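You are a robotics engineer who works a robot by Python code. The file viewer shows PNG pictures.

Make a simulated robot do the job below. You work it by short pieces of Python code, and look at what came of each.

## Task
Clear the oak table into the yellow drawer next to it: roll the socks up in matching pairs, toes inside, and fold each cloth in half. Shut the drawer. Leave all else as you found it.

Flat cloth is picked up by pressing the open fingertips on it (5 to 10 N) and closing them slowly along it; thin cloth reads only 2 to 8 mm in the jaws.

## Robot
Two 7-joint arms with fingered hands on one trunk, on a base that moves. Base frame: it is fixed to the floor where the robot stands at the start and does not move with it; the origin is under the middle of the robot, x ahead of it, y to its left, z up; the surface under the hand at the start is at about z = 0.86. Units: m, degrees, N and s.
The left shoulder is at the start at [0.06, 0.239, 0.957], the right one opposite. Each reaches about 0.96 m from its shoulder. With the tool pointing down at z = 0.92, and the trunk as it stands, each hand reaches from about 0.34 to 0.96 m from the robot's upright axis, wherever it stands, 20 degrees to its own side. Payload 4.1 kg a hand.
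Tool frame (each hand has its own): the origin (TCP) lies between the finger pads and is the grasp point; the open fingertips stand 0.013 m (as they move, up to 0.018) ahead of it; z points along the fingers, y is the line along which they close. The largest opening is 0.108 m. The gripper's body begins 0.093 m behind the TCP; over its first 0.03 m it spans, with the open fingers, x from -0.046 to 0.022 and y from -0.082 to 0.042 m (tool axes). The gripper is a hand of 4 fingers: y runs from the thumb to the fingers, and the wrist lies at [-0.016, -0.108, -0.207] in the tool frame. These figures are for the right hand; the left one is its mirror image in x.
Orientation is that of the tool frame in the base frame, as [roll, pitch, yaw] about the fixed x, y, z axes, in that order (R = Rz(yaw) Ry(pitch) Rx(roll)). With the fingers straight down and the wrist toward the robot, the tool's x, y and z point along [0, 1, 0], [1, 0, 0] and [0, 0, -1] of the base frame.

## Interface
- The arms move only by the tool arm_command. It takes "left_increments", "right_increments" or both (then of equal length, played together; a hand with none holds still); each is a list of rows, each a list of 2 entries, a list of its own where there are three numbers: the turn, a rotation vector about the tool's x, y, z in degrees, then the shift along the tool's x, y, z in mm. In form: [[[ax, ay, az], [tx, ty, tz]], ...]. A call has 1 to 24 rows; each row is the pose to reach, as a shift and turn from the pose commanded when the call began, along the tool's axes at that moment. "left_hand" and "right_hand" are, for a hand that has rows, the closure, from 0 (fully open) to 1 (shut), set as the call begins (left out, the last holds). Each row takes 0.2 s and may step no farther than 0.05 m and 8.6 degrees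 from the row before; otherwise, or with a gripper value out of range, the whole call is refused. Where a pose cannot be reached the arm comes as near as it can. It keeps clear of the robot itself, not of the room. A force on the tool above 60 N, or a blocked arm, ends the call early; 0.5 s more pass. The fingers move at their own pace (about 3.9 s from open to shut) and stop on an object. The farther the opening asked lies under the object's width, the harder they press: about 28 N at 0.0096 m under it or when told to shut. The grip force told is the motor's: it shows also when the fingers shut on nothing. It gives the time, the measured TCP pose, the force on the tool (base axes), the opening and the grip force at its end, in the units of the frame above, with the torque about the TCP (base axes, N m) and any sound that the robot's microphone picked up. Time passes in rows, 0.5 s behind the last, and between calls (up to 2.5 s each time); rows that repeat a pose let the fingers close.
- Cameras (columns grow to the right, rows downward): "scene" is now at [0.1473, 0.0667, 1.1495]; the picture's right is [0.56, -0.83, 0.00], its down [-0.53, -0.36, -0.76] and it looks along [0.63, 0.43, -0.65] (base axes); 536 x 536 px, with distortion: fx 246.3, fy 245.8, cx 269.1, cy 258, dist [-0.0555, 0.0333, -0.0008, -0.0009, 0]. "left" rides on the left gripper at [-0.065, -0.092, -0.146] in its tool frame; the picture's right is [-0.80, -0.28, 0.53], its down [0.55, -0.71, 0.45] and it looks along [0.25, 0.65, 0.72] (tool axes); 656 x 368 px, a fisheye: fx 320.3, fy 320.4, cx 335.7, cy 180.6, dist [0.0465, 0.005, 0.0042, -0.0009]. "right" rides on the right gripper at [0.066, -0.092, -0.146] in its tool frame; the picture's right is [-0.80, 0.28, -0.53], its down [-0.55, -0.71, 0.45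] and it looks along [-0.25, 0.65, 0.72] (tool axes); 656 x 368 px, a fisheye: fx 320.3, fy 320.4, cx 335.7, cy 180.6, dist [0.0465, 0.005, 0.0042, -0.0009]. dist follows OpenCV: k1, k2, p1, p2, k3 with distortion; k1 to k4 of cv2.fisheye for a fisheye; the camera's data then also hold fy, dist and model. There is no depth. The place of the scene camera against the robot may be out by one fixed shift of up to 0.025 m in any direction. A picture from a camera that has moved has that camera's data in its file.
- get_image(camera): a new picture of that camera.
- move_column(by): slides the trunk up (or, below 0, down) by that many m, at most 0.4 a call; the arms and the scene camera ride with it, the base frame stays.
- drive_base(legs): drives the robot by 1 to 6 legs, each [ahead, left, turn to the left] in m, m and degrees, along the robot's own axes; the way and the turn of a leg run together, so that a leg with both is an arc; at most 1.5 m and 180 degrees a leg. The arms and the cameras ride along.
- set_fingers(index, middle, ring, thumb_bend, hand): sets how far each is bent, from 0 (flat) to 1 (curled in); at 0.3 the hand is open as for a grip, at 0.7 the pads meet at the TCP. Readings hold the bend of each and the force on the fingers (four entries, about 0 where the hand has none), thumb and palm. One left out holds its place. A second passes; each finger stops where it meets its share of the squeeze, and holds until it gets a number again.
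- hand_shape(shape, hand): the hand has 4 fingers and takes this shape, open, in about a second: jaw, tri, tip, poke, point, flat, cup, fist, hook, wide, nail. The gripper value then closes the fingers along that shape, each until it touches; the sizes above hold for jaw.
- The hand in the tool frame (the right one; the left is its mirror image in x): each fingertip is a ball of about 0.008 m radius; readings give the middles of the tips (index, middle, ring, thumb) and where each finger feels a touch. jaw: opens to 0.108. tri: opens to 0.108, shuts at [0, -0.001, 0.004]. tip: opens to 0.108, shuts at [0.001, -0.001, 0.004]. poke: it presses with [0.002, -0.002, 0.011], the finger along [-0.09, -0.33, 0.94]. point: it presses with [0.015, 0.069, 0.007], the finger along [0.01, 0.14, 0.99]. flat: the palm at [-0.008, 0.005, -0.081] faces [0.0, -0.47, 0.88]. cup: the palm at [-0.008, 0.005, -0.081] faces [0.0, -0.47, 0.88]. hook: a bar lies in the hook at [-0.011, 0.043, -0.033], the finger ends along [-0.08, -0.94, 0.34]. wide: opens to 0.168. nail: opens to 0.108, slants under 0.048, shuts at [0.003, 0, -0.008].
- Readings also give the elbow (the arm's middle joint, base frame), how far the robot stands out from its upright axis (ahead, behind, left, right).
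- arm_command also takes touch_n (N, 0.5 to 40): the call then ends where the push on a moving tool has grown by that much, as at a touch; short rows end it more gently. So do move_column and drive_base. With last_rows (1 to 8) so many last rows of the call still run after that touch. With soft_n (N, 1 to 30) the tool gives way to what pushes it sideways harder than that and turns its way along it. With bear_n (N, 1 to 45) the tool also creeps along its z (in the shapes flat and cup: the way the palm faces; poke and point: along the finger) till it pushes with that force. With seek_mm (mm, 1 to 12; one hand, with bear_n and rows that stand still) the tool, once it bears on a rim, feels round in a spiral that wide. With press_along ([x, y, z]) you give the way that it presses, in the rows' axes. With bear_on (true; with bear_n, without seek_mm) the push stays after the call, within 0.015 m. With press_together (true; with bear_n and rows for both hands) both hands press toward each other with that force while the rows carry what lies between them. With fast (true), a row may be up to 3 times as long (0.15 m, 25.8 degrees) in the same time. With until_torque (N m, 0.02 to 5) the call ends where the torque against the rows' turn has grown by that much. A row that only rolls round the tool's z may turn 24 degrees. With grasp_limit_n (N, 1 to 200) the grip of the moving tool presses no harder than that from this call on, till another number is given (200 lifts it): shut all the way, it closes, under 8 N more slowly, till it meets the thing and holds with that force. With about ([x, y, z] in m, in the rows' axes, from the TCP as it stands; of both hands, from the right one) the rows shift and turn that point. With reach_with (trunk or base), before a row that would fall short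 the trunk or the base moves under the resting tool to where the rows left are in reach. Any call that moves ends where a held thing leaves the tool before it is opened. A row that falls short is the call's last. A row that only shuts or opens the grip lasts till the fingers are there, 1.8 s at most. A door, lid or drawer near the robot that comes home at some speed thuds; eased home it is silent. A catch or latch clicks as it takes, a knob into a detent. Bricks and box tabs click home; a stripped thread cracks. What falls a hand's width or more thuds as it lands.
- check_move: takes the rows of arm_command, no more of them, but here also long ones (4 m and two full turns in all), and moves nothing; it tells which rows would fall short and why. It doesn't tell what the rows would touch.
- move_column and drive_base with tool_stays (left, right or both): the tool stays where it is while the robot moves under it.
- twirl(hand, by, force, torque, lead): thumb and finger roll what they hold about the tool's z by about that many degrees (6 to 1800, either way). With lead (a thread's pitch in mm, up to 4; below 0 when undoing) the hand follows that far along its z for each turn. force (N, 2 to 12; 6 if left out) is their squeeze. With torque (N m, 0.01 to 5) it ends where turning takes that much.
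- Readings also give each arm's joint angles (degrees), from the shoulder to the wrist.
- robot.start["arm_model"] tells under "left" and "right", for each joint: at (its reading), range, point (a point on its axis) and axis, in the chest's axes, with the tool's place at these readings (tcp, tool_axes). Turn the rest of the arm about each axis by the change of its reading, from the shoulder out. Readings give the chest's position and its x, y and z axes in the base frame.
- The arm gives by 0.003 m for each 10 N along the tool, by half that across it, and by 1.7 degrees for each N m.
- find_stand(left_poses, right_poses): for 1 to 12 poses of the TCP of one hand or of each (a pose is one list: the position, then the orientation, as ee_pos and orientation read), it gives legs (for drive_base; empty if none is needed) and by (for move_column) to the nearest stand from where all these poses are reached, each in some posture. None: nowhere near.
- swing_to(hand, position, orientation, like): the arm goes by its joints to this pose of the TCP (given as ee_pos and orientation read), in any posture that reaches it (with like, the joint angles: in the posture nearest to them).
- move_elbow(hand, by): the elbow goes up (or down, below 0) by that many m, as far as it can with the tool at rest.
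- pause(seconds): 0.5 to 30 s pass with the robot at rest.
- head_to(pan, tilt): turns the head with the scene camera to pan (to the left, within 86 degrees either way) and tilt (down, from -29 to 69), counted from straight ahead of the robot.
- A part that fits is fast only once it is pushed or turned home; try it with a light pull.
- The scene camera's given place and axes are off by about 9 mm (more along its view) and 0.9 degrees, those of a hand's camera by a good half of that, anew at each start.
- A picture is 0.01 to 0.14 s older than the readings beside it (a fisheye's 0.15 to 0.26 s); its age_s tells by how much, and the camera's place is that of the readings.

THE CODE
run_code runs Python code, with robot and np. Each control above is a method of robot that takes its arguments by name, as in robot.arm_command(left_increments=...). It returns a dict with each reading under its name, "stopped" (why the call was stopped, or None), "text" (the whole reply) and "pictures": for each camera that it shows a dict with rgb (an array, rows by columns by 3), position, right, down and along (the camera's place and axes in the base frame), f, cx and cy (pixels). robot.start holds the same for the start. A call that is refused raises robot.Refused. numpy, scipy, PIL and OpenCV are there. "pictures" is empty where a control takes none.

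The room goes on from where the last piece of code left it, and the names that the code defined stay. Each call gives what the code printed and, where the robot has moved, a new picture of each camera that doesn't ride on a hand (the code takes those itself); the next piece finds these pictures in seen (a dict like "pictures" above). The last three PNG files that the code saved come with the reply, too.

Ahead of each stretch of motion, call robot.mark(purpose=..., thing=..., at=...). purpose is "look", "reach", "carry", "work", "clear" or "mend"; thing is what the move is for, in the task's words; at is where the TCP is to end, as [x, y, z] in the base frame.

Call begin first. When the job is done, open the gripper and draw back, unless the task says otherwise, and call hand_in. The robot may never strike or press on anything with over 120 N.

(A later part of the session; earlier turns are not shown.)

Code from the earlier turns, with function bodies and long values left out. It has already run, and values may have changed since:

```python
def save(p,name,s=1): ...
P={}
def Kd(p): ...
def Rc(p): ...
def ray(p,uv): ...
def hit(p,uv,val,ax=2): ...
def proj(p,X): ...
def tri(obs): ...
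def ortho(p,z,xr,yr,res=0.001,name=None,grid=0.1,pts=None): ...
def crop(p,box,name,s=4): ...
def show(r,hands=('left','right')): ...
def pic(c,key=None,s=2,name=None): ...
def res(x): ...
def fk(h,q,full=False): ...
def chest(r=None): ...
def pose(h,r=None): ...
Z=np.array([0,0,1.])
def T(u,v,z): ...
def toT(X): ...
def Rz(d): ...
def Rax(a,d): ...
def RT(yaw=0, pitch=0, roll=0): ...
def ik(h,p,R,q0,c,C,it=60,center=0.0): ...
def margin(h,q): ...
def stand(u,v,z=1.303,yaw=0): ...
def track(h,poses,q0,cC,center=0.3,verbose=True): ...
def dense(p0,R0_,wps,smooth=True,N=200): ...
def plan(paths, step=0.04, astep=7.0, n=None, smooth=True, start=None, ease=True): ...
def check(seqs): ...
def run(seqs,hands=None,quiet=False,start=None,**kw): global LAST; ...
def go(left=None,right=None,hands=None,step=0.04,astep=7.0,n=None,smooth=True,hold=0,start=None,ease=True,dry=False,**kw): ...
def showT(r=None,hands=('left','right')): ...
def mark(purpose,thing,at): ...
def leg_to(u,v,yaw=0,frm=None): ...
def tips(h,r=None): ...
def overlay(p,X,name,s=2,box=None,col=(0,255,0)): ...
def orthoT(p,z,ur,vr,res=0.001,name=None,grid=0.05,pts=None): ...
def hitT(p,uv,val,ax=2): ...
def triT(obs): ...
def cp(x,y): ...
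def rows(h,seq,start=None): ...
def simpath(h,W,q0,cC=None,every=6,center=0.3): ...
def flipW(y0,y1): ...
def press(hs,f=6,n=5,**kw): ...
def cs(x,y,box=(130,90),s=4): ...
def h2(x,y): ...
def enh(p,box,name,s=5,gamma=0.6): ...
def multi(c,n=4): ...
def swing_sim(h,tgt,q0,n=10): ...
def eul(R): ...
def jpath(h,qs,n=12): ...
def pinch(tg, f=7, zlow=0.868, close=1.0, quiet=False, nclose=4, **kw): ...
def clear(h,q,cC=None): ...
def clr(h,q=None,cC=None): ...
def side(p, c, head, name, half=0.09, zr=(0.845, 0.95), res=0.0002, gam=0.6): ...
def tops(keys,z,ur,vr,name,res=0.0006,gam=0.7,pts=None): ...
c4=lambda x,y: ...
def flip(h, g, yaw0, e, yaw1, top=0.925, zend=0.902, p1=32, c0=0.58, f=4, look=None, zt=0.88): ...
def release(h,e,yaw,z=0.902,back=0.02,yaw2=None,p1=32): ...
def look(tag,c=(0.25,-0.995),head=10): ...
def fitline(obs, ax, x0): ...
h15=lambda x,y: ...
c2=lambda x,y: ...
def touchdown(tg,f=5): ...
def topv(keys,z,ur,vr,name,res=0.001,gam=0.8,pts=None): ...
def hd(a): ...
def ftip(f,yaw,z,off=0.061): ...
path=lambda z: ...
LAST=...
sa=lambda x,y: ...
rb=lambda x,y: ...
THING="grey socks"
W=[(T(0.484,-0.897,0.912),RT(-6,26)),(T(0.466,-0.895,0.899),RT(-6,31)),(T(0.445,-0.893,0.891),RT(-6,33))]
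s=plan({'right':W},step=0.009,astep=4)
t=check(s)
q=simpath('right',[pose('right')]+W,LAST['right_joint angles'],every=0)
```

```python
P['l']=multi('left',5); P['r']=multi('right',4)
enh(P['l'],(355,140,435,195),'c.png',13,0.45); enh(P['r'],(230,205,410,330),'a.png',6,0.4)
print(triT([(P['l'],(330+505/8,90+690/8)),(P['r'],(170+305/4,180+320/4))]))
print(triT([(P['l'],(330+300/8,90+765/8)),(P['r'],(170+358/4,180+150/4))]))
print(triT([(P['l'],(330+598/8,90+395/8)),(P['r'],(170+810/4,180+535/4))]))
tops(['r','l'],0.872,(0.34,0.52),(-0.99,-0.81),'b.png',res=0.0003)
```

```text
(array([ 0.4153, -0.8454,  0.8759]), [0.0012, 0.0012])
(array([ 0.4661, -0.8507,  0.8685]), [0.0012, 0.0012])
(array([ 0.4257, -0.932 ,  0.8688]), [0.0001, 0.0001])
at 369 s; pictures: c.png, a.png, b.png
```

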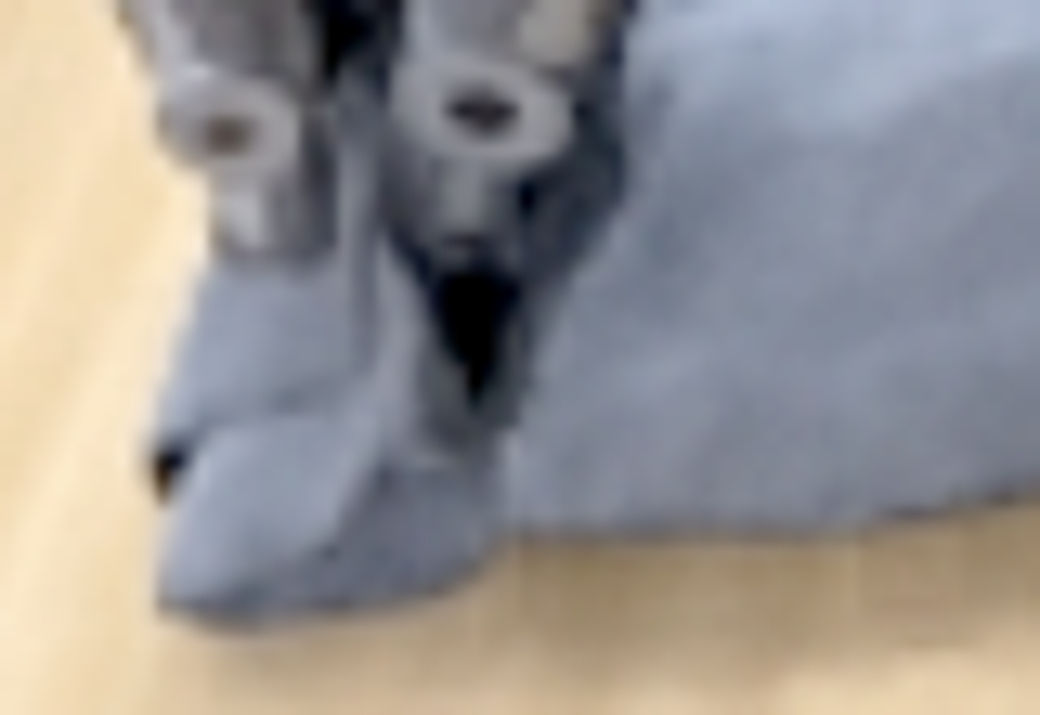

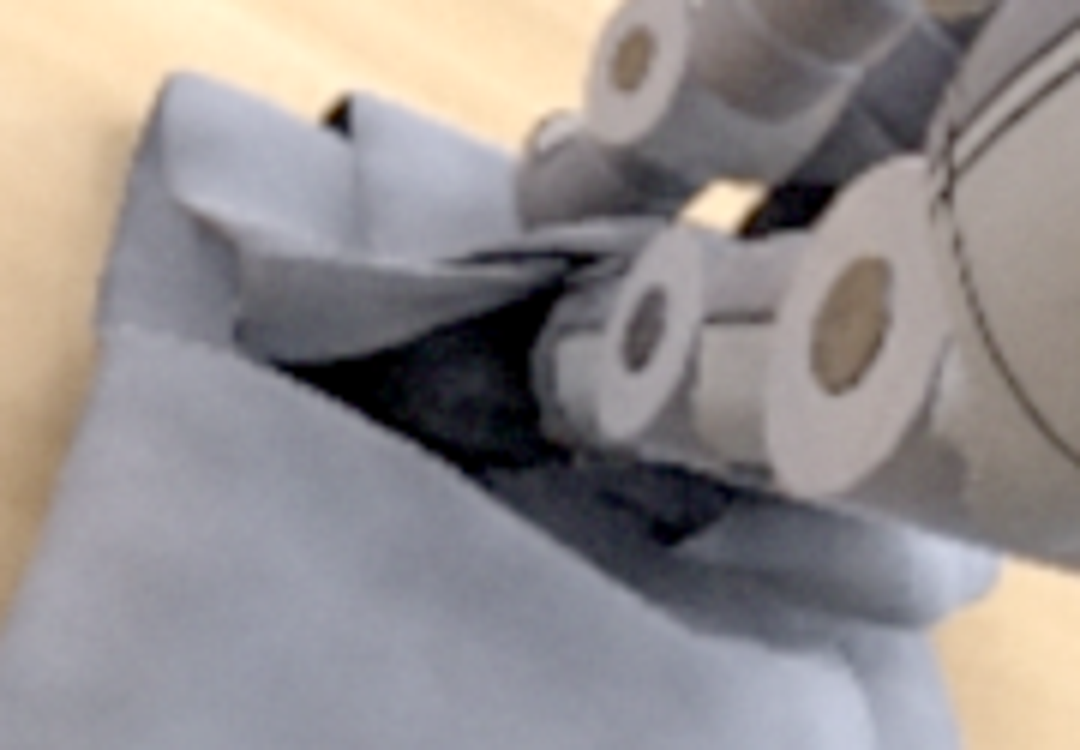

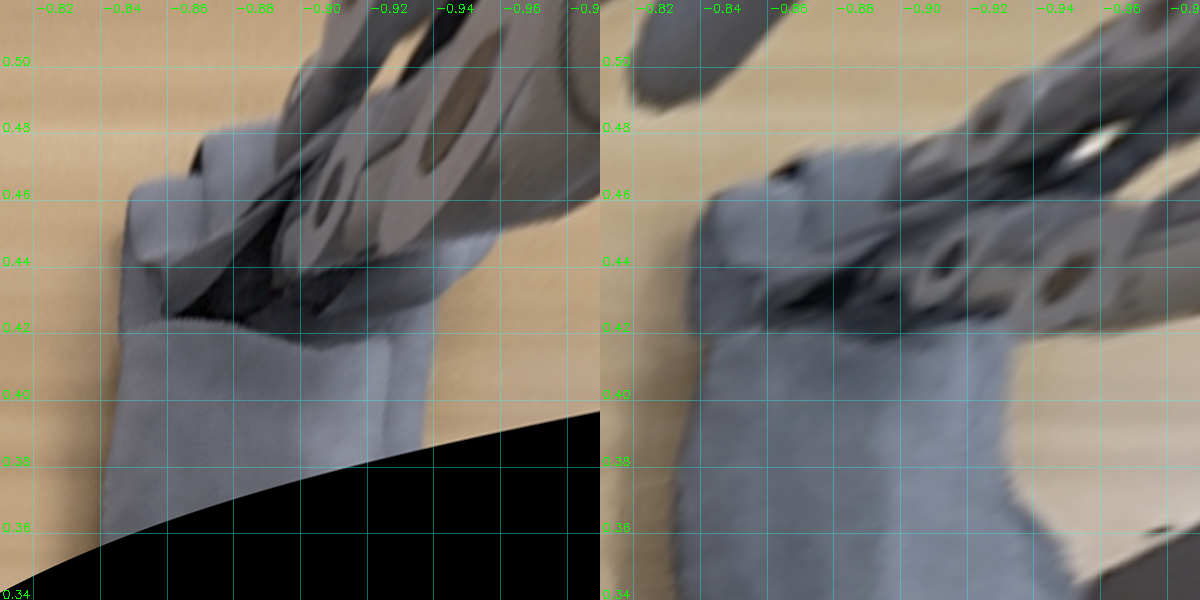

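```python
mark("work",THING,T(0.46,-0.895,0.925))
go(right=[(T(0.436,-0.892,0.889),RT(-6,33))],n=2,quiet=True)
release('right',(0.436,-0.892),-6,z=0.889,back=0.025,yaw2=-4,p1=33)
showT(LAST,['right'])
P['r']=multi('right',3); P['l']=multi('left',4)
enh(P['r'],(170,180,460,368),'a.png',4,0.6); enh(P['l'],(340,120,460,200),'c.png',9,0.55)
tops(['r','l'],0.875,(0.34,0.52),(-0.99,-0.81),'b.png',res=0.0003)
```

```text
t 372.8 stopped: None base uv [-0.3195 -0.8906] hd 9.1 chest z 1.2433
  right uvz [ 0.4614 -0.8941  0.924 ] [-173.8, 0.2, 95.0] F [-1.3  0.1 -0.8] gap 0.0465 grip 0.1 ff [0.1, 0.0, 0.0, 0.1, 0.0, 0.1]
     q [94.7, 23.8, -111.9, 74.4, 70.7, -48.4, 89.4] elbow [ 0.15 -1.13  1.29] bend [0.52, 0.52, 0.52, 0.54]
  extra: ["right joints allow a turn about the tool's z of: [50.0, -80.0]", 'stops so far: 1, the hardest at 91 N']
at 373 s; pictures: scene, a.png, c.png, b.png
```

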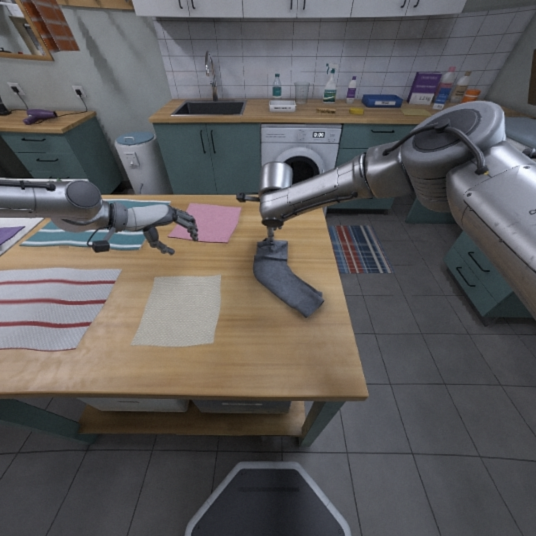

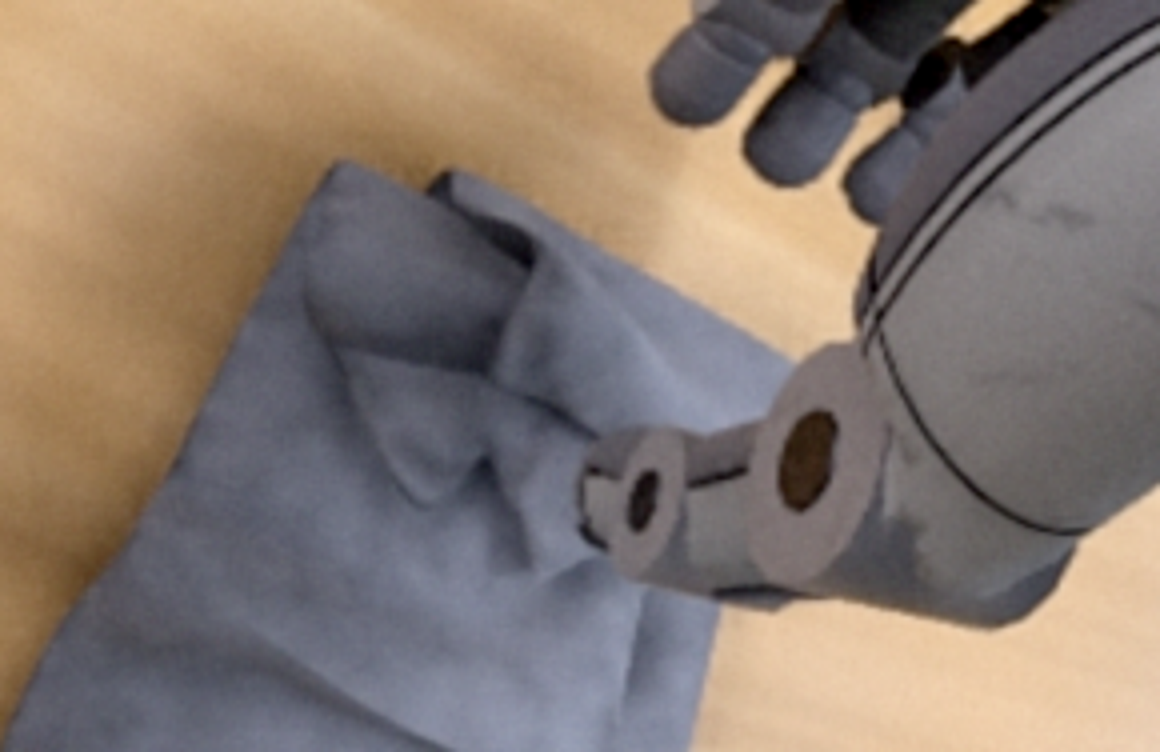

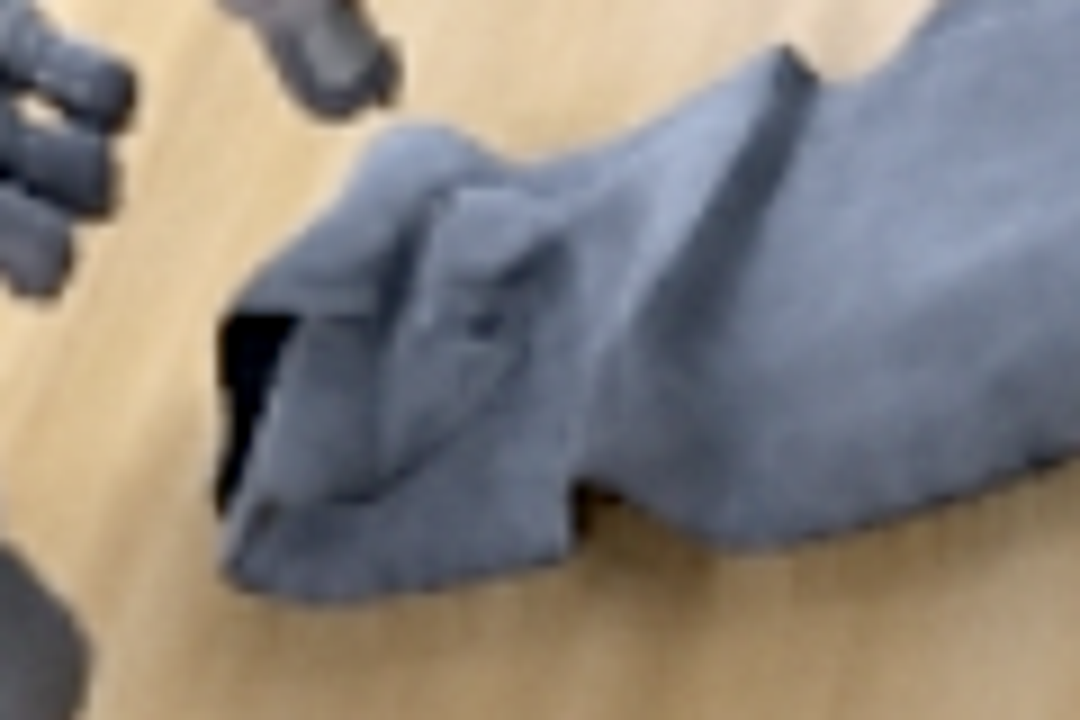

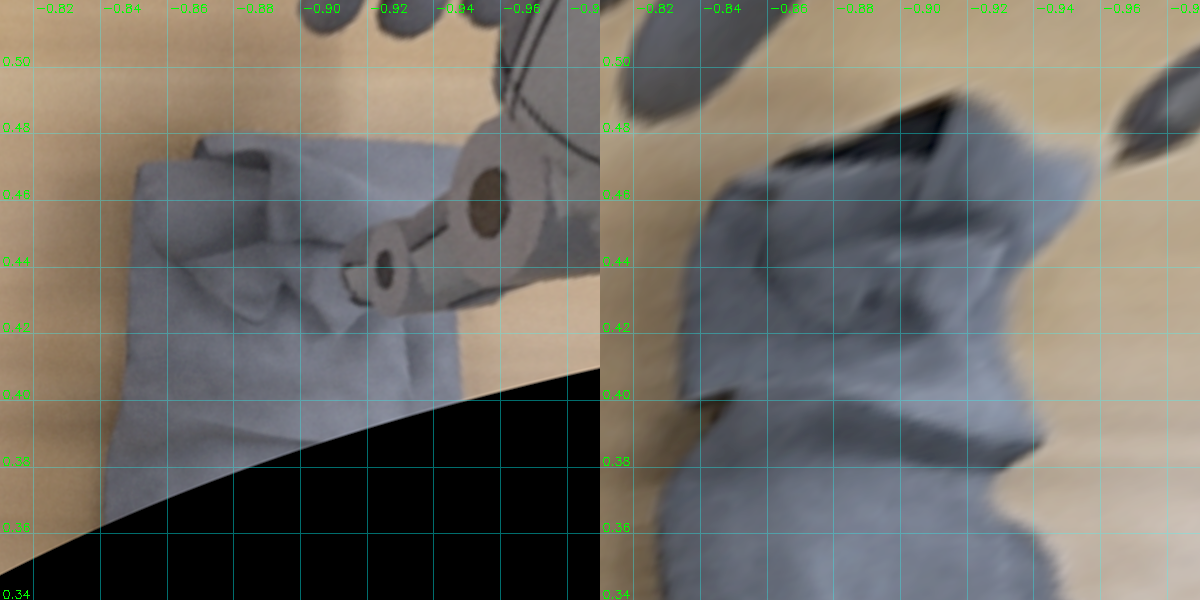

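```python
def flip2(h,g,yaw0,e,yaw1,top=0.922,zend=0.899,p0=-6,p1=32,c0=0.58,f=4,zt=0.880,pull=0.0,look=None,pre=True):
    G=T(g[0],g[1],zt); Rg=RT(yaw0,p0); mark("work",THING,T(e[0],e[1],zend))
    g=np.array(g); e=np.array(e); P_=lambda t,z:T(*(g+(e-g)*t),z); Y=lambda t:yaw0+(yaw1-yaw0)*t
    b=T(*(g+pull*hd(yaw0)),0.897)
    W=([(b,RT(yaw0,p0+4)),(P_(0.1,0.912),RT(Y(0.1),5))] if pull else [(P_(0.1,0.905),RT(Y(0.1),4))])+[(P_(0.42,top),RT(Y(0.45),17)),(P_(0.78,top-0.008),RT(Y(0.85),p1-4)),(P_(1,zend),RT(yaw1,p1))]
    s=plan({h:[(G+0.012*Z,Rg),(G,Rg)]+W},step=0.02)
    if 'every row' not in check(s): return False
    go(**{h:[(G+0.03*Z,Rg),(G+0.012*Z,Rg)] if pose(h)[0][2]>zt+0.04 else [(G+0.012*Z,Rg)]},hands={h:c0},step=0.015,quiet=True)
    pinch({h:(G,Rg)},f=f,quiet=True)
    print('gap',LAST[h+'_finger_gap'],'tips y',[t[1] for t in LAST[h+'_fingertips']])
    if look: look('pinch')
    s=plan({h:W},step=0.013,astep=5); run(s); print(clr(h)); return True
def lk(tag):
    P['l_'+tag]=multi('left',3); P['r_'+tag]=multi('right',2)
flip2('right',(0.466,-0.890),-3,(0.376,-0.886),8,c0=0.65,pull=0.012,zt=0.878,top=0.918,zend=0.896,look=lk)
lk('end')
enh(P['l_pinch'],(340,110,480,200),'a.png',8,0.55); enh(P['l_end'],(370,100,510,200),'b.png',8,0.55); enh(P['r_end'],(170,180,460,368),'c.png',4,0.6)
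```

```text
check: every row is in reach
right fingertips at the last pose, as now bent (base frame): [[1.032, -0.778, 0.909], [1.038, -0.796, 0.909], [1.04, -0.813, 0.913], [0.983, -0.806, 0.876]]
touch [array([ 0.4667, -0.89  ,  0.8754])] stopped
press [(np.float64(0.8755), 3.6)]
gap 0.0 tips y [0.0034, 0.0029, 0.0012, -0.0141]
t 383.2 stopped: None base uv [-0.3195 -0.8906] hd 9.1 chest z 1.2439
  right uvz [ 0.3757 -0.8869  0.8936] [147.9, -0.2, 106.7] F [-1.5  2.   0. ] gap 0.0 grip 20.5 ff [0.0, 0.0, 0.0, 0.0, 0.0, 0.0]
     q [80.6, 30.9, -117.9, 99.4, -5.0, -71.6, 132.2] elbow [ 0.14 -1.21  1.21] bend [0.69, 0.7, 0.71, 0.67]
  extra: ["right joints allow a turn about the tool's z of: [100.0, -360.0]", 'stops so far: 1, the hardest at 91 N']
elbow [ 0.14 -1.21  1.21] fore [ 0.16 -0.98  0.97] cap [ 0.16 -1.01  0.94] j7 [ 0.18 -0.93  1.01] cam [ 0.21 -0.84  0.97]
at 383 s; pictures: scene, a.png, b.png, c.png
```

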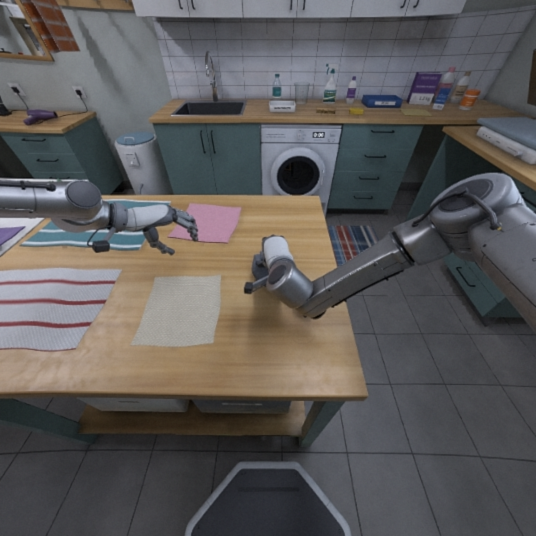

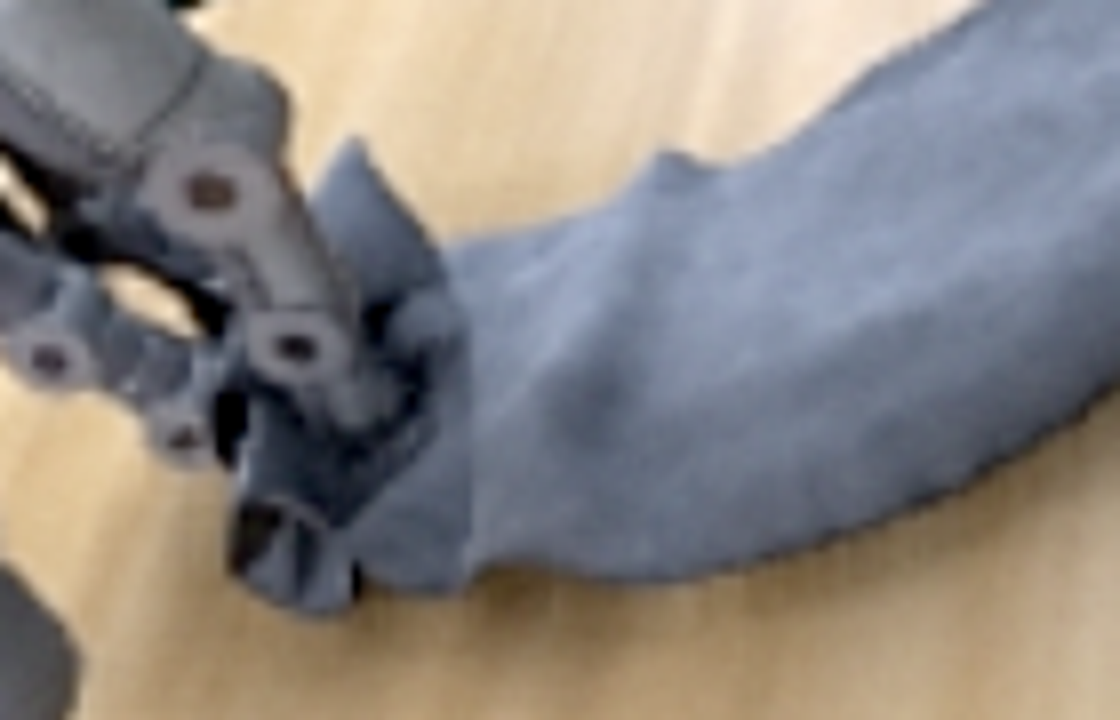

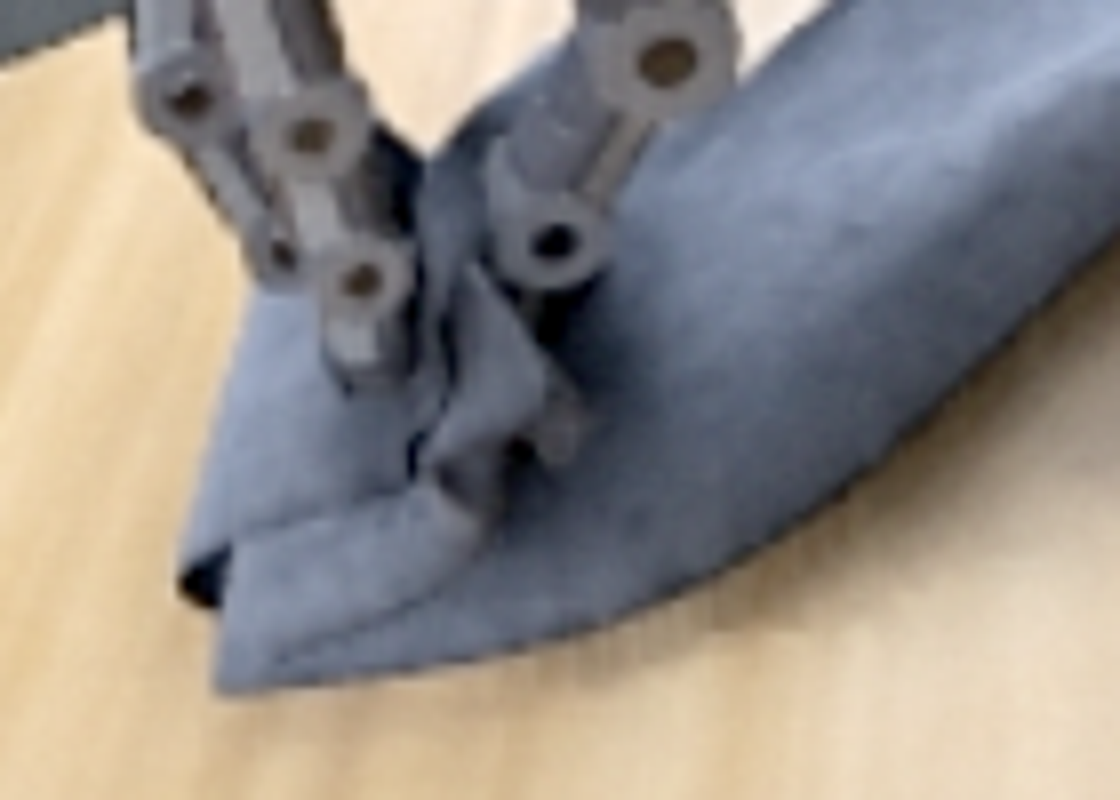

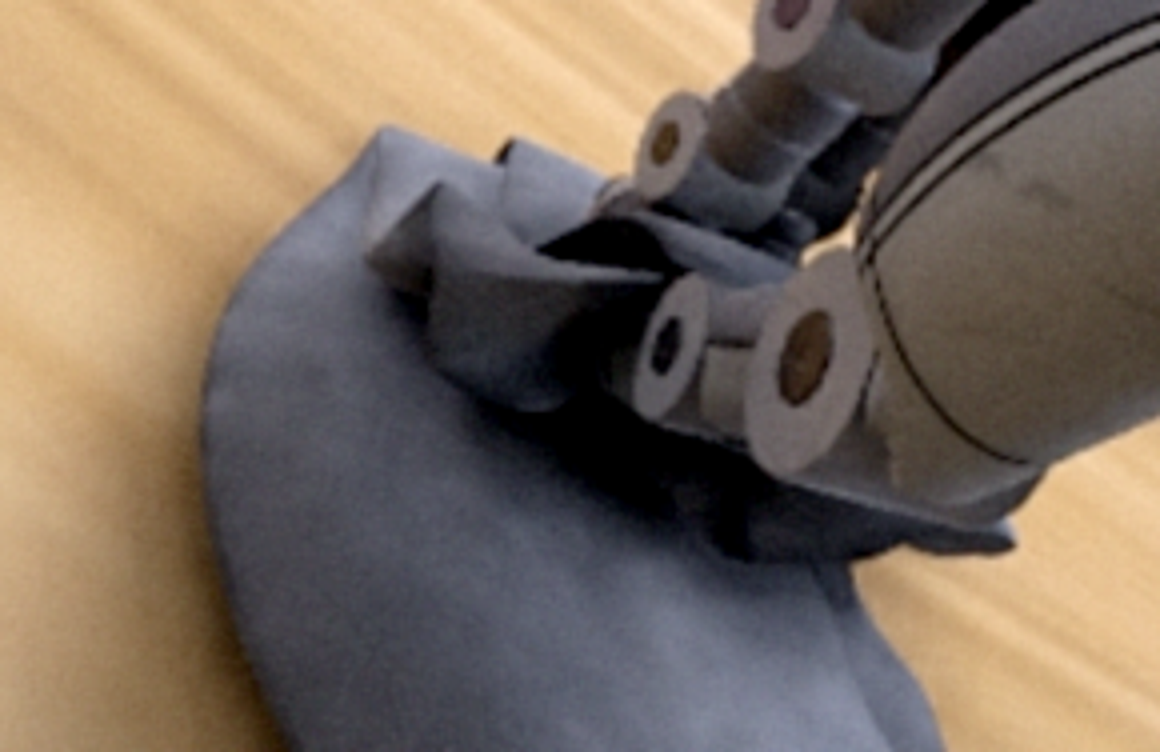

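```python
release('right',(0.376,-0.886),8,z=0.893,back=0.02,yaw2=15,p1=32)
showT(LAST,['right'])
P['r']=multi('right',3); P['l']=multi('left',4); P['s']=multi('scene',3)
enh(P['r'],(170,160,460,368),'a.png',4,0.6); enh(P['l'],(370,100,510,200),'c.png',8,0.55)
tops(['r','s'],0.875,(0.26,0.46),(-1.0,-0.80),'b.png',res=0.0003)
```

```text
t 386.0 stopped: None base uv [-0.3195 -0.8906] hd 9.1 chest z 1.244
  right uvz [ 0.3963 -0.8835  0.9285] [-173.8, -0.5, 114.1] F [-1.  -1.1  0.5] gap 0.0481 grip 0.1 ff [0.0, 0.0, 0.0, 0.0, 0.0, 0.0]
     q [101.0, 29.4, -120.7, 91.4, 62.0, -34.9, 90.4] elbow [ 0.15 -1.16  1.34] bend [0.52, 0.52, 0.52, 0.53]
  extra: ["right joints allow a turn about the tool's z of: [100.0, -20.0]", 'stops so far: 1, the hardest at 91 N']
at 386 s; pictures: scene, a.png, c.png, b.png
```

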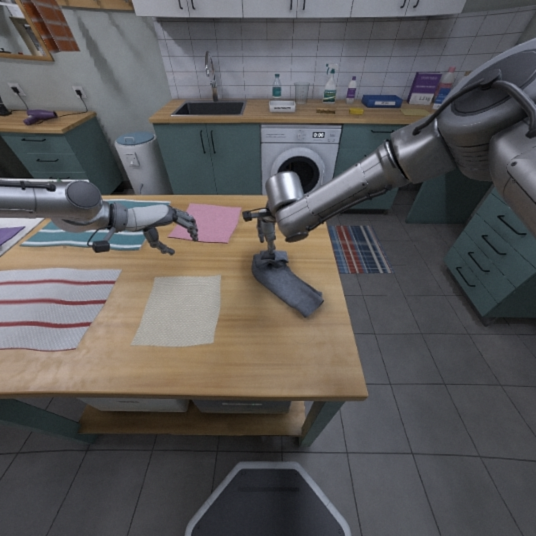

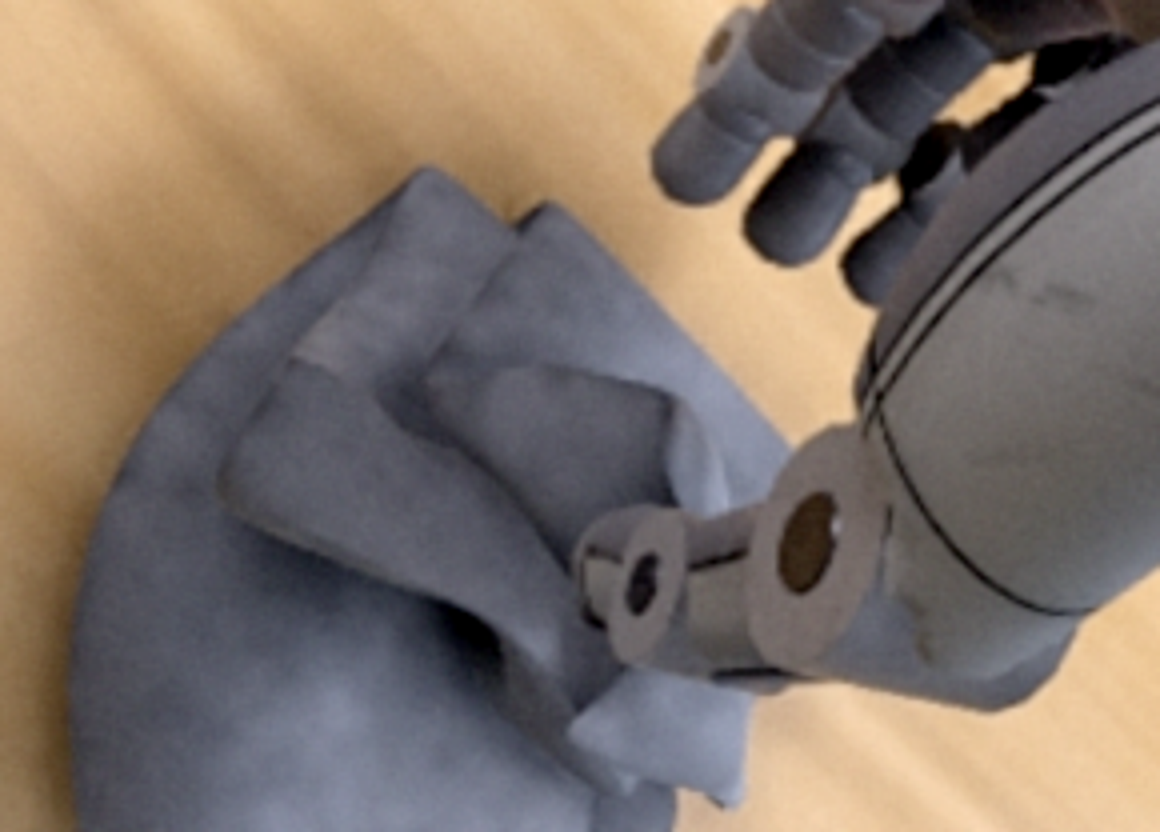

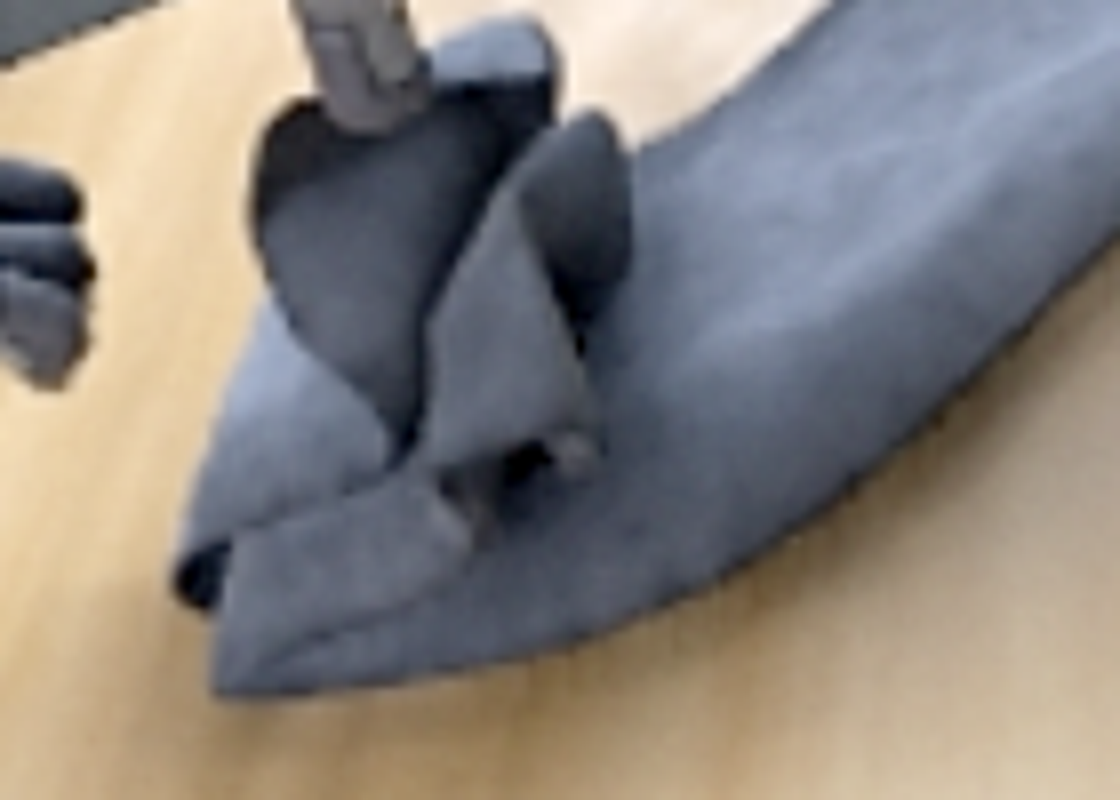

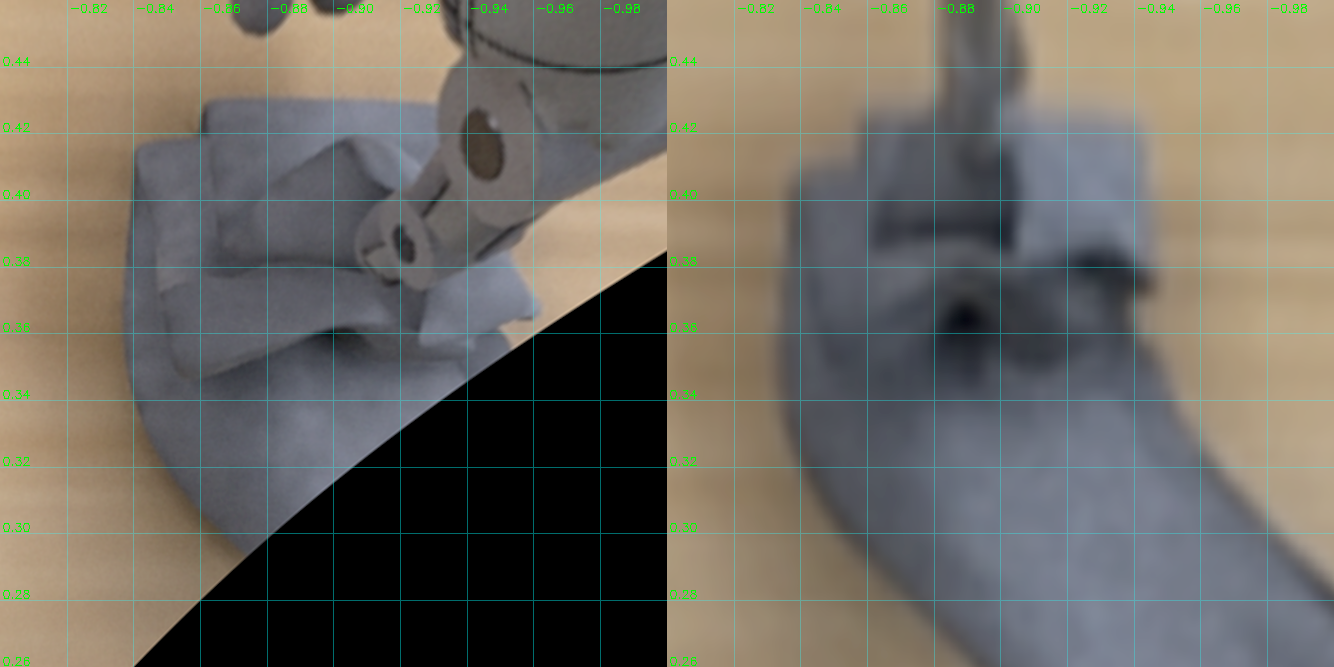

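```python
print(triT([(P['l'],(370+268/8,100+128/8)),(P['r'],(170+675/4,160+400/4))]))
print(triT([(P['l'],(370+395/8,100+450/8)),(P['r'],(170+425/4,160+380/4))]))
print(triT([(P['l'],(370+215/8,100+690/8)),(P['r'],(170+428/4,160+170/4))]))
print(triT([(P['l'],(370+178/8,100+575/8)),(P['r'],(170+548/4,160+203/4))]))
print(triT([(P['l'],(370+595/8,100+440/8)),(P['r'],(170+220/4,160+490/4))]))
print(np.round(toT(tips('right')),3))
enh(P['s'],(240,235,300,290),'a.png',14,0.6)
```

```text
(array([ 0.3847, -0.8889,  0.9298]), [0.0038, 0.0038])
(array([ 0.3824, -0.8672,  0.8804]), [0.0016, 0.0016])
(array([ 0.4202, -0.8427,  0.862 ]), [0.0016, 0.0016])
(array([ 0.429 , -0.8633,  0.8705]), [0.0021, 0.0021])
(array([ 0.345 , -0.8549,  0.8817]), [0.0013, 0.0013])
[[ 0.425 -0.865  0.921]
 [ 0.429 -0.884  0.921]
 [ 0.434 -0.9    0.924]
 [ 0.366 -0.895  0.929]]
at 386 s; pictures: a.png
```

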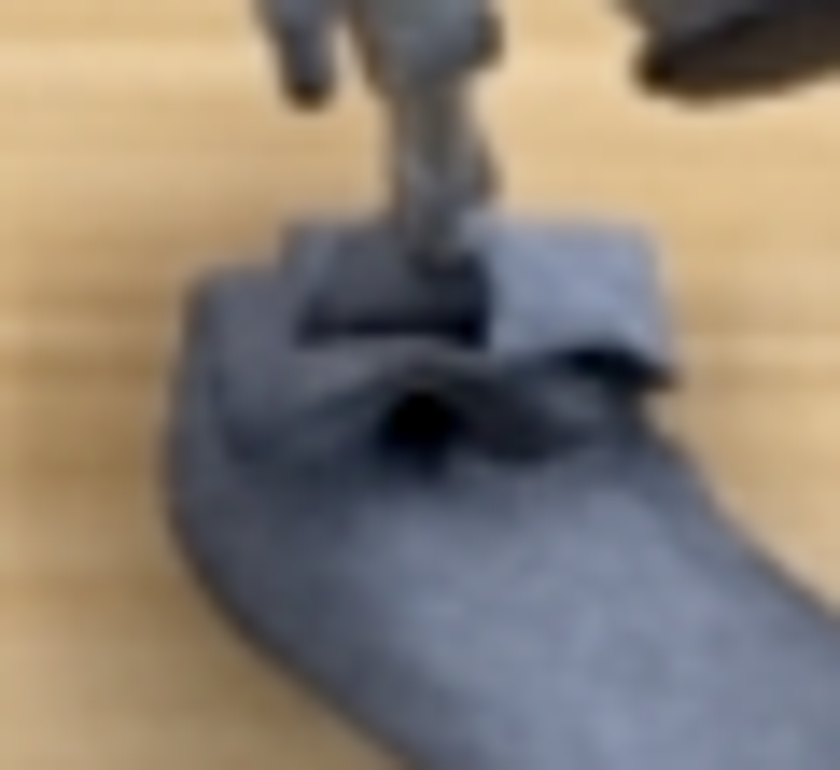

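```python
g=(0.407,-0.889); Rg=RT(5,-8)
mark("work",THING,T(*g,0.88))
W=[(T(0.404,-0.885,0.945),RT(12,-7)),(T(0.44,-0.886,0.943),RT(6,-8)),(T(0.446,-0.886,0.912),RT(5,-8)),(T(0.425,-0.888,0.899),Rg),(T(0.405,-0.889,0.892),Rg)]
s=plan({'right':W},step=0.012); print(len(s['right']))
if 'every row' in check(s):
    run(s,hands={'right':0.52})
    lk('a'); enh(P['l_a'],(370,100,510,200),'b.png',8,0.55); enh(P['r_a'],(170,160,460,368),'c.png',4,0.6)
```

```text
11
check: every row is in reach
right fingertips at the last pose, as now bent (base frame): [[1.064, -0.777, 0.883], [1.068, -0.796, 0.883], [1.073, -0.812, 0.886], [1.005, -0.804, 0.893]]
t 388.8 stopped: None base uv [-0.3195 -0.8906] hd 9.1 chest z 1.2428
  right uvz [ 0.4051 -0.8893  0.8916] [-172.2, 0.3, 103.9] F [-1.4  0.4 -0.1] gap 0.0519 grip 0.0 ff [0.1, 0.1, 0.0, 0.1, 0.1, 0.1]
     q [99.2, 24.8, -123.2, 86.3, 65.1, -38.0, 97.8] elbow [ 0.15 -1.13  1.32] bend [0.51, 0.51, 0.51, 0.52]
  extra: ["right joints allow a turn about the tool's z of: [80.0, -30.0]", 'stops so far: 1, the hardest at 91 N']
at 389 s; pictures: scene, b.png, c.png
```

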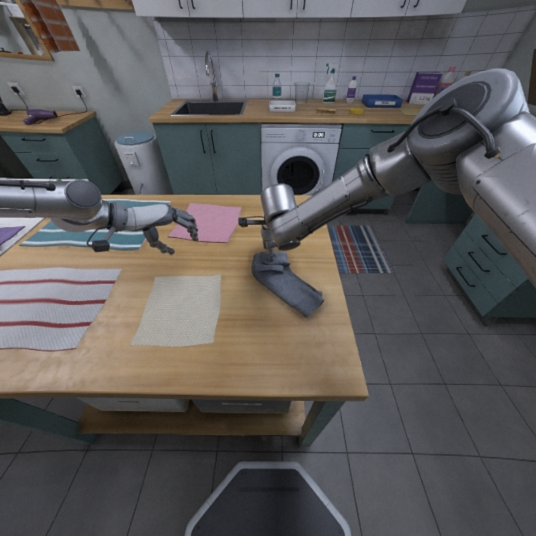

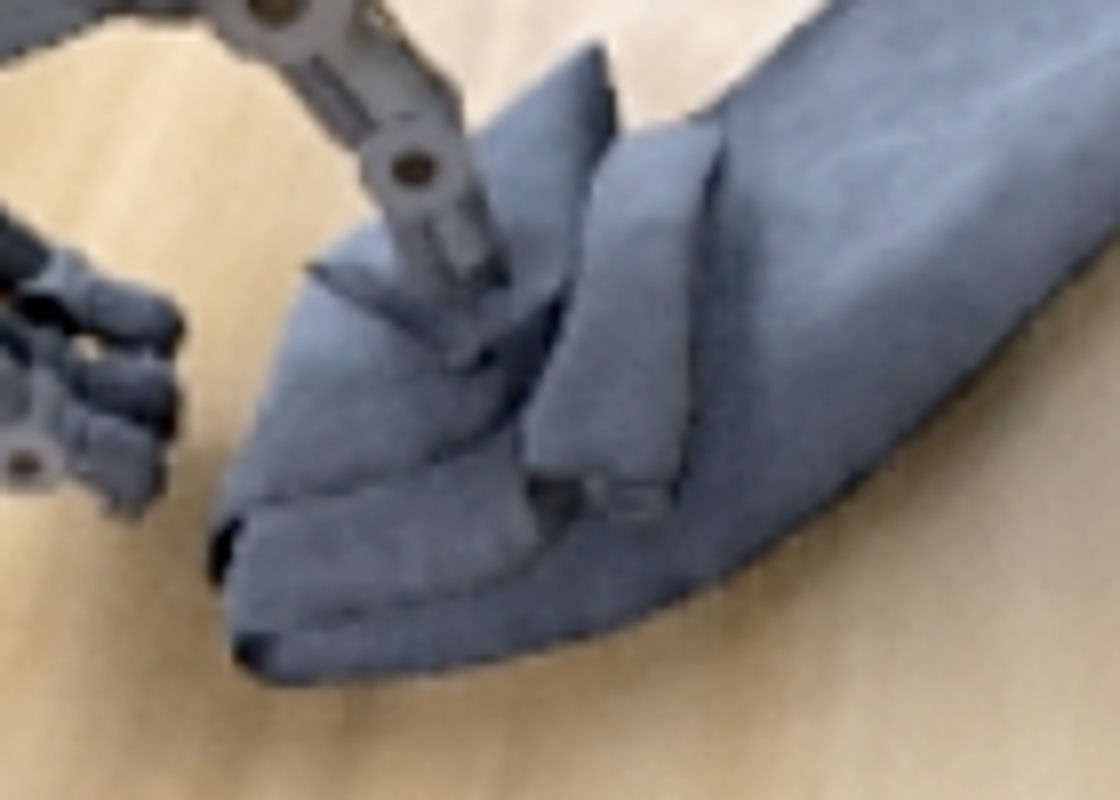

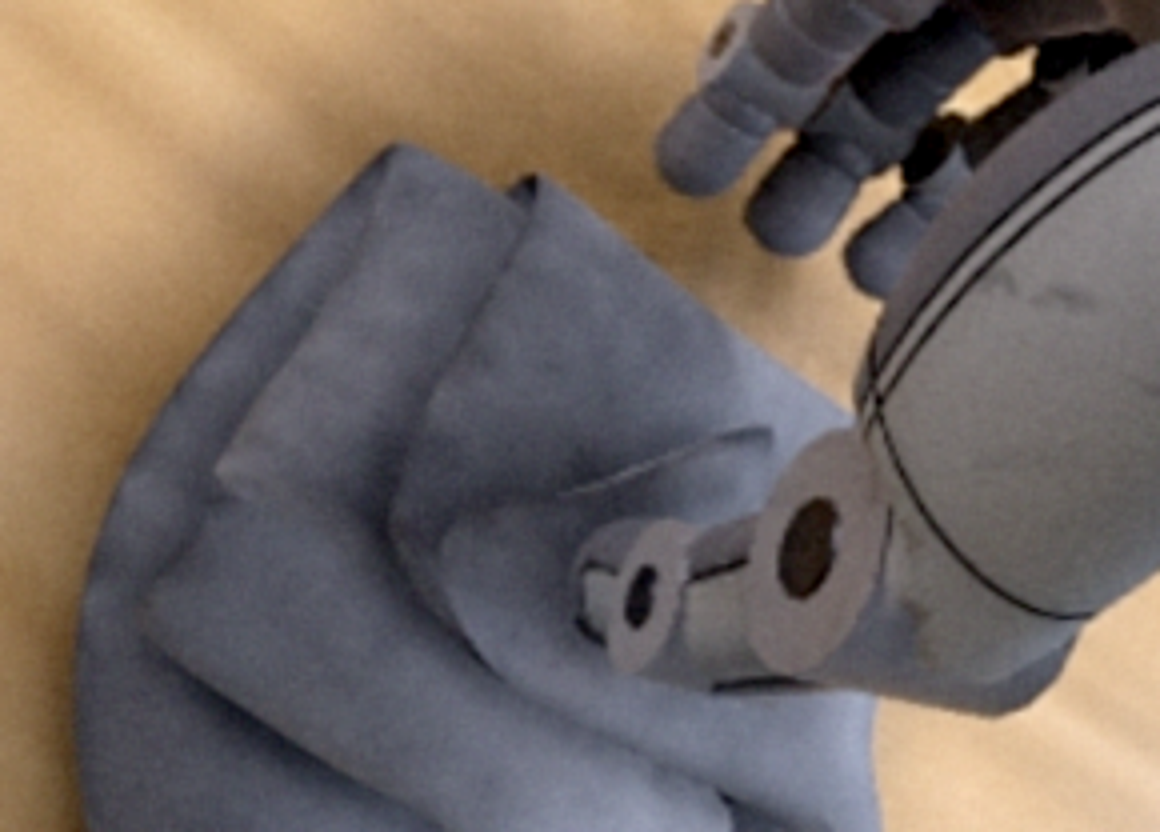

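```python
flip2('right',(0.402,-0.889),5,(0.308,-0.915),32,c0=0.56,p0=-7,zt=0.879,top=0.924,zend=0.901,look=lk)
lk('end')
enh(P['l_pinch'],(370,100,510,200),'a.png',8,0.55); enh(P['l_end'],(400,70,540,190),'b.png',8,0.55); enh(P['r_end'],(170,180,460,368),'c.png',4,0.6)
```

```text
check: every row is in reach
right fingertips at the last pose, as now bent (base frame): [[0.961, -0.807, 0.915], [0.974, -0.821, 0.915], [0.984, -0.835, 0.918], [0.925, -0.854, 0.88]]
touch [array([ 0.4029, -0.8886,  0.8784])] stopped
press [(np.float64(0.878), 3.8)]
gap 0.0 tips y [0.0012, 0.0018, 0.0001, -0.0178]
t 399.0 stopped: None base uv [-0.3195 -0.8906] hd 9.1 chest z 1.2426
  right uvz [ 0.3083 -0.9165  0.8986] [147.8, 0.0, 131.1] F [-0.6  1.6 -0.4] gap 0.0 grip 20.4 ff [0.1, 0.0, 0.0, 0.0, 0.0, 0.0]
     q [74.8, 46.8, -115.4, 106.8, -33.0, -49.4, 130.1] elbow [ 0.1  -1.31  1.21] bend [0.7, 0.71, 0.72, 0.65]
  extra: ["right joints allow a turn about the tool's z of: [120.0, -30.0]", 'stops so far: 1, the hardest at 91 N']
elbow [ 0.1  -1.31  1.21] fore [ 0.15 -1.08  0.97] cap [ 0.16 -1.11  0.94] j7 [ 0.14 -1.04  1.02] cam [ 0.14 -0.94  0.97]
at 399 s; pictures: scene, a.png, b.png, c.png
```

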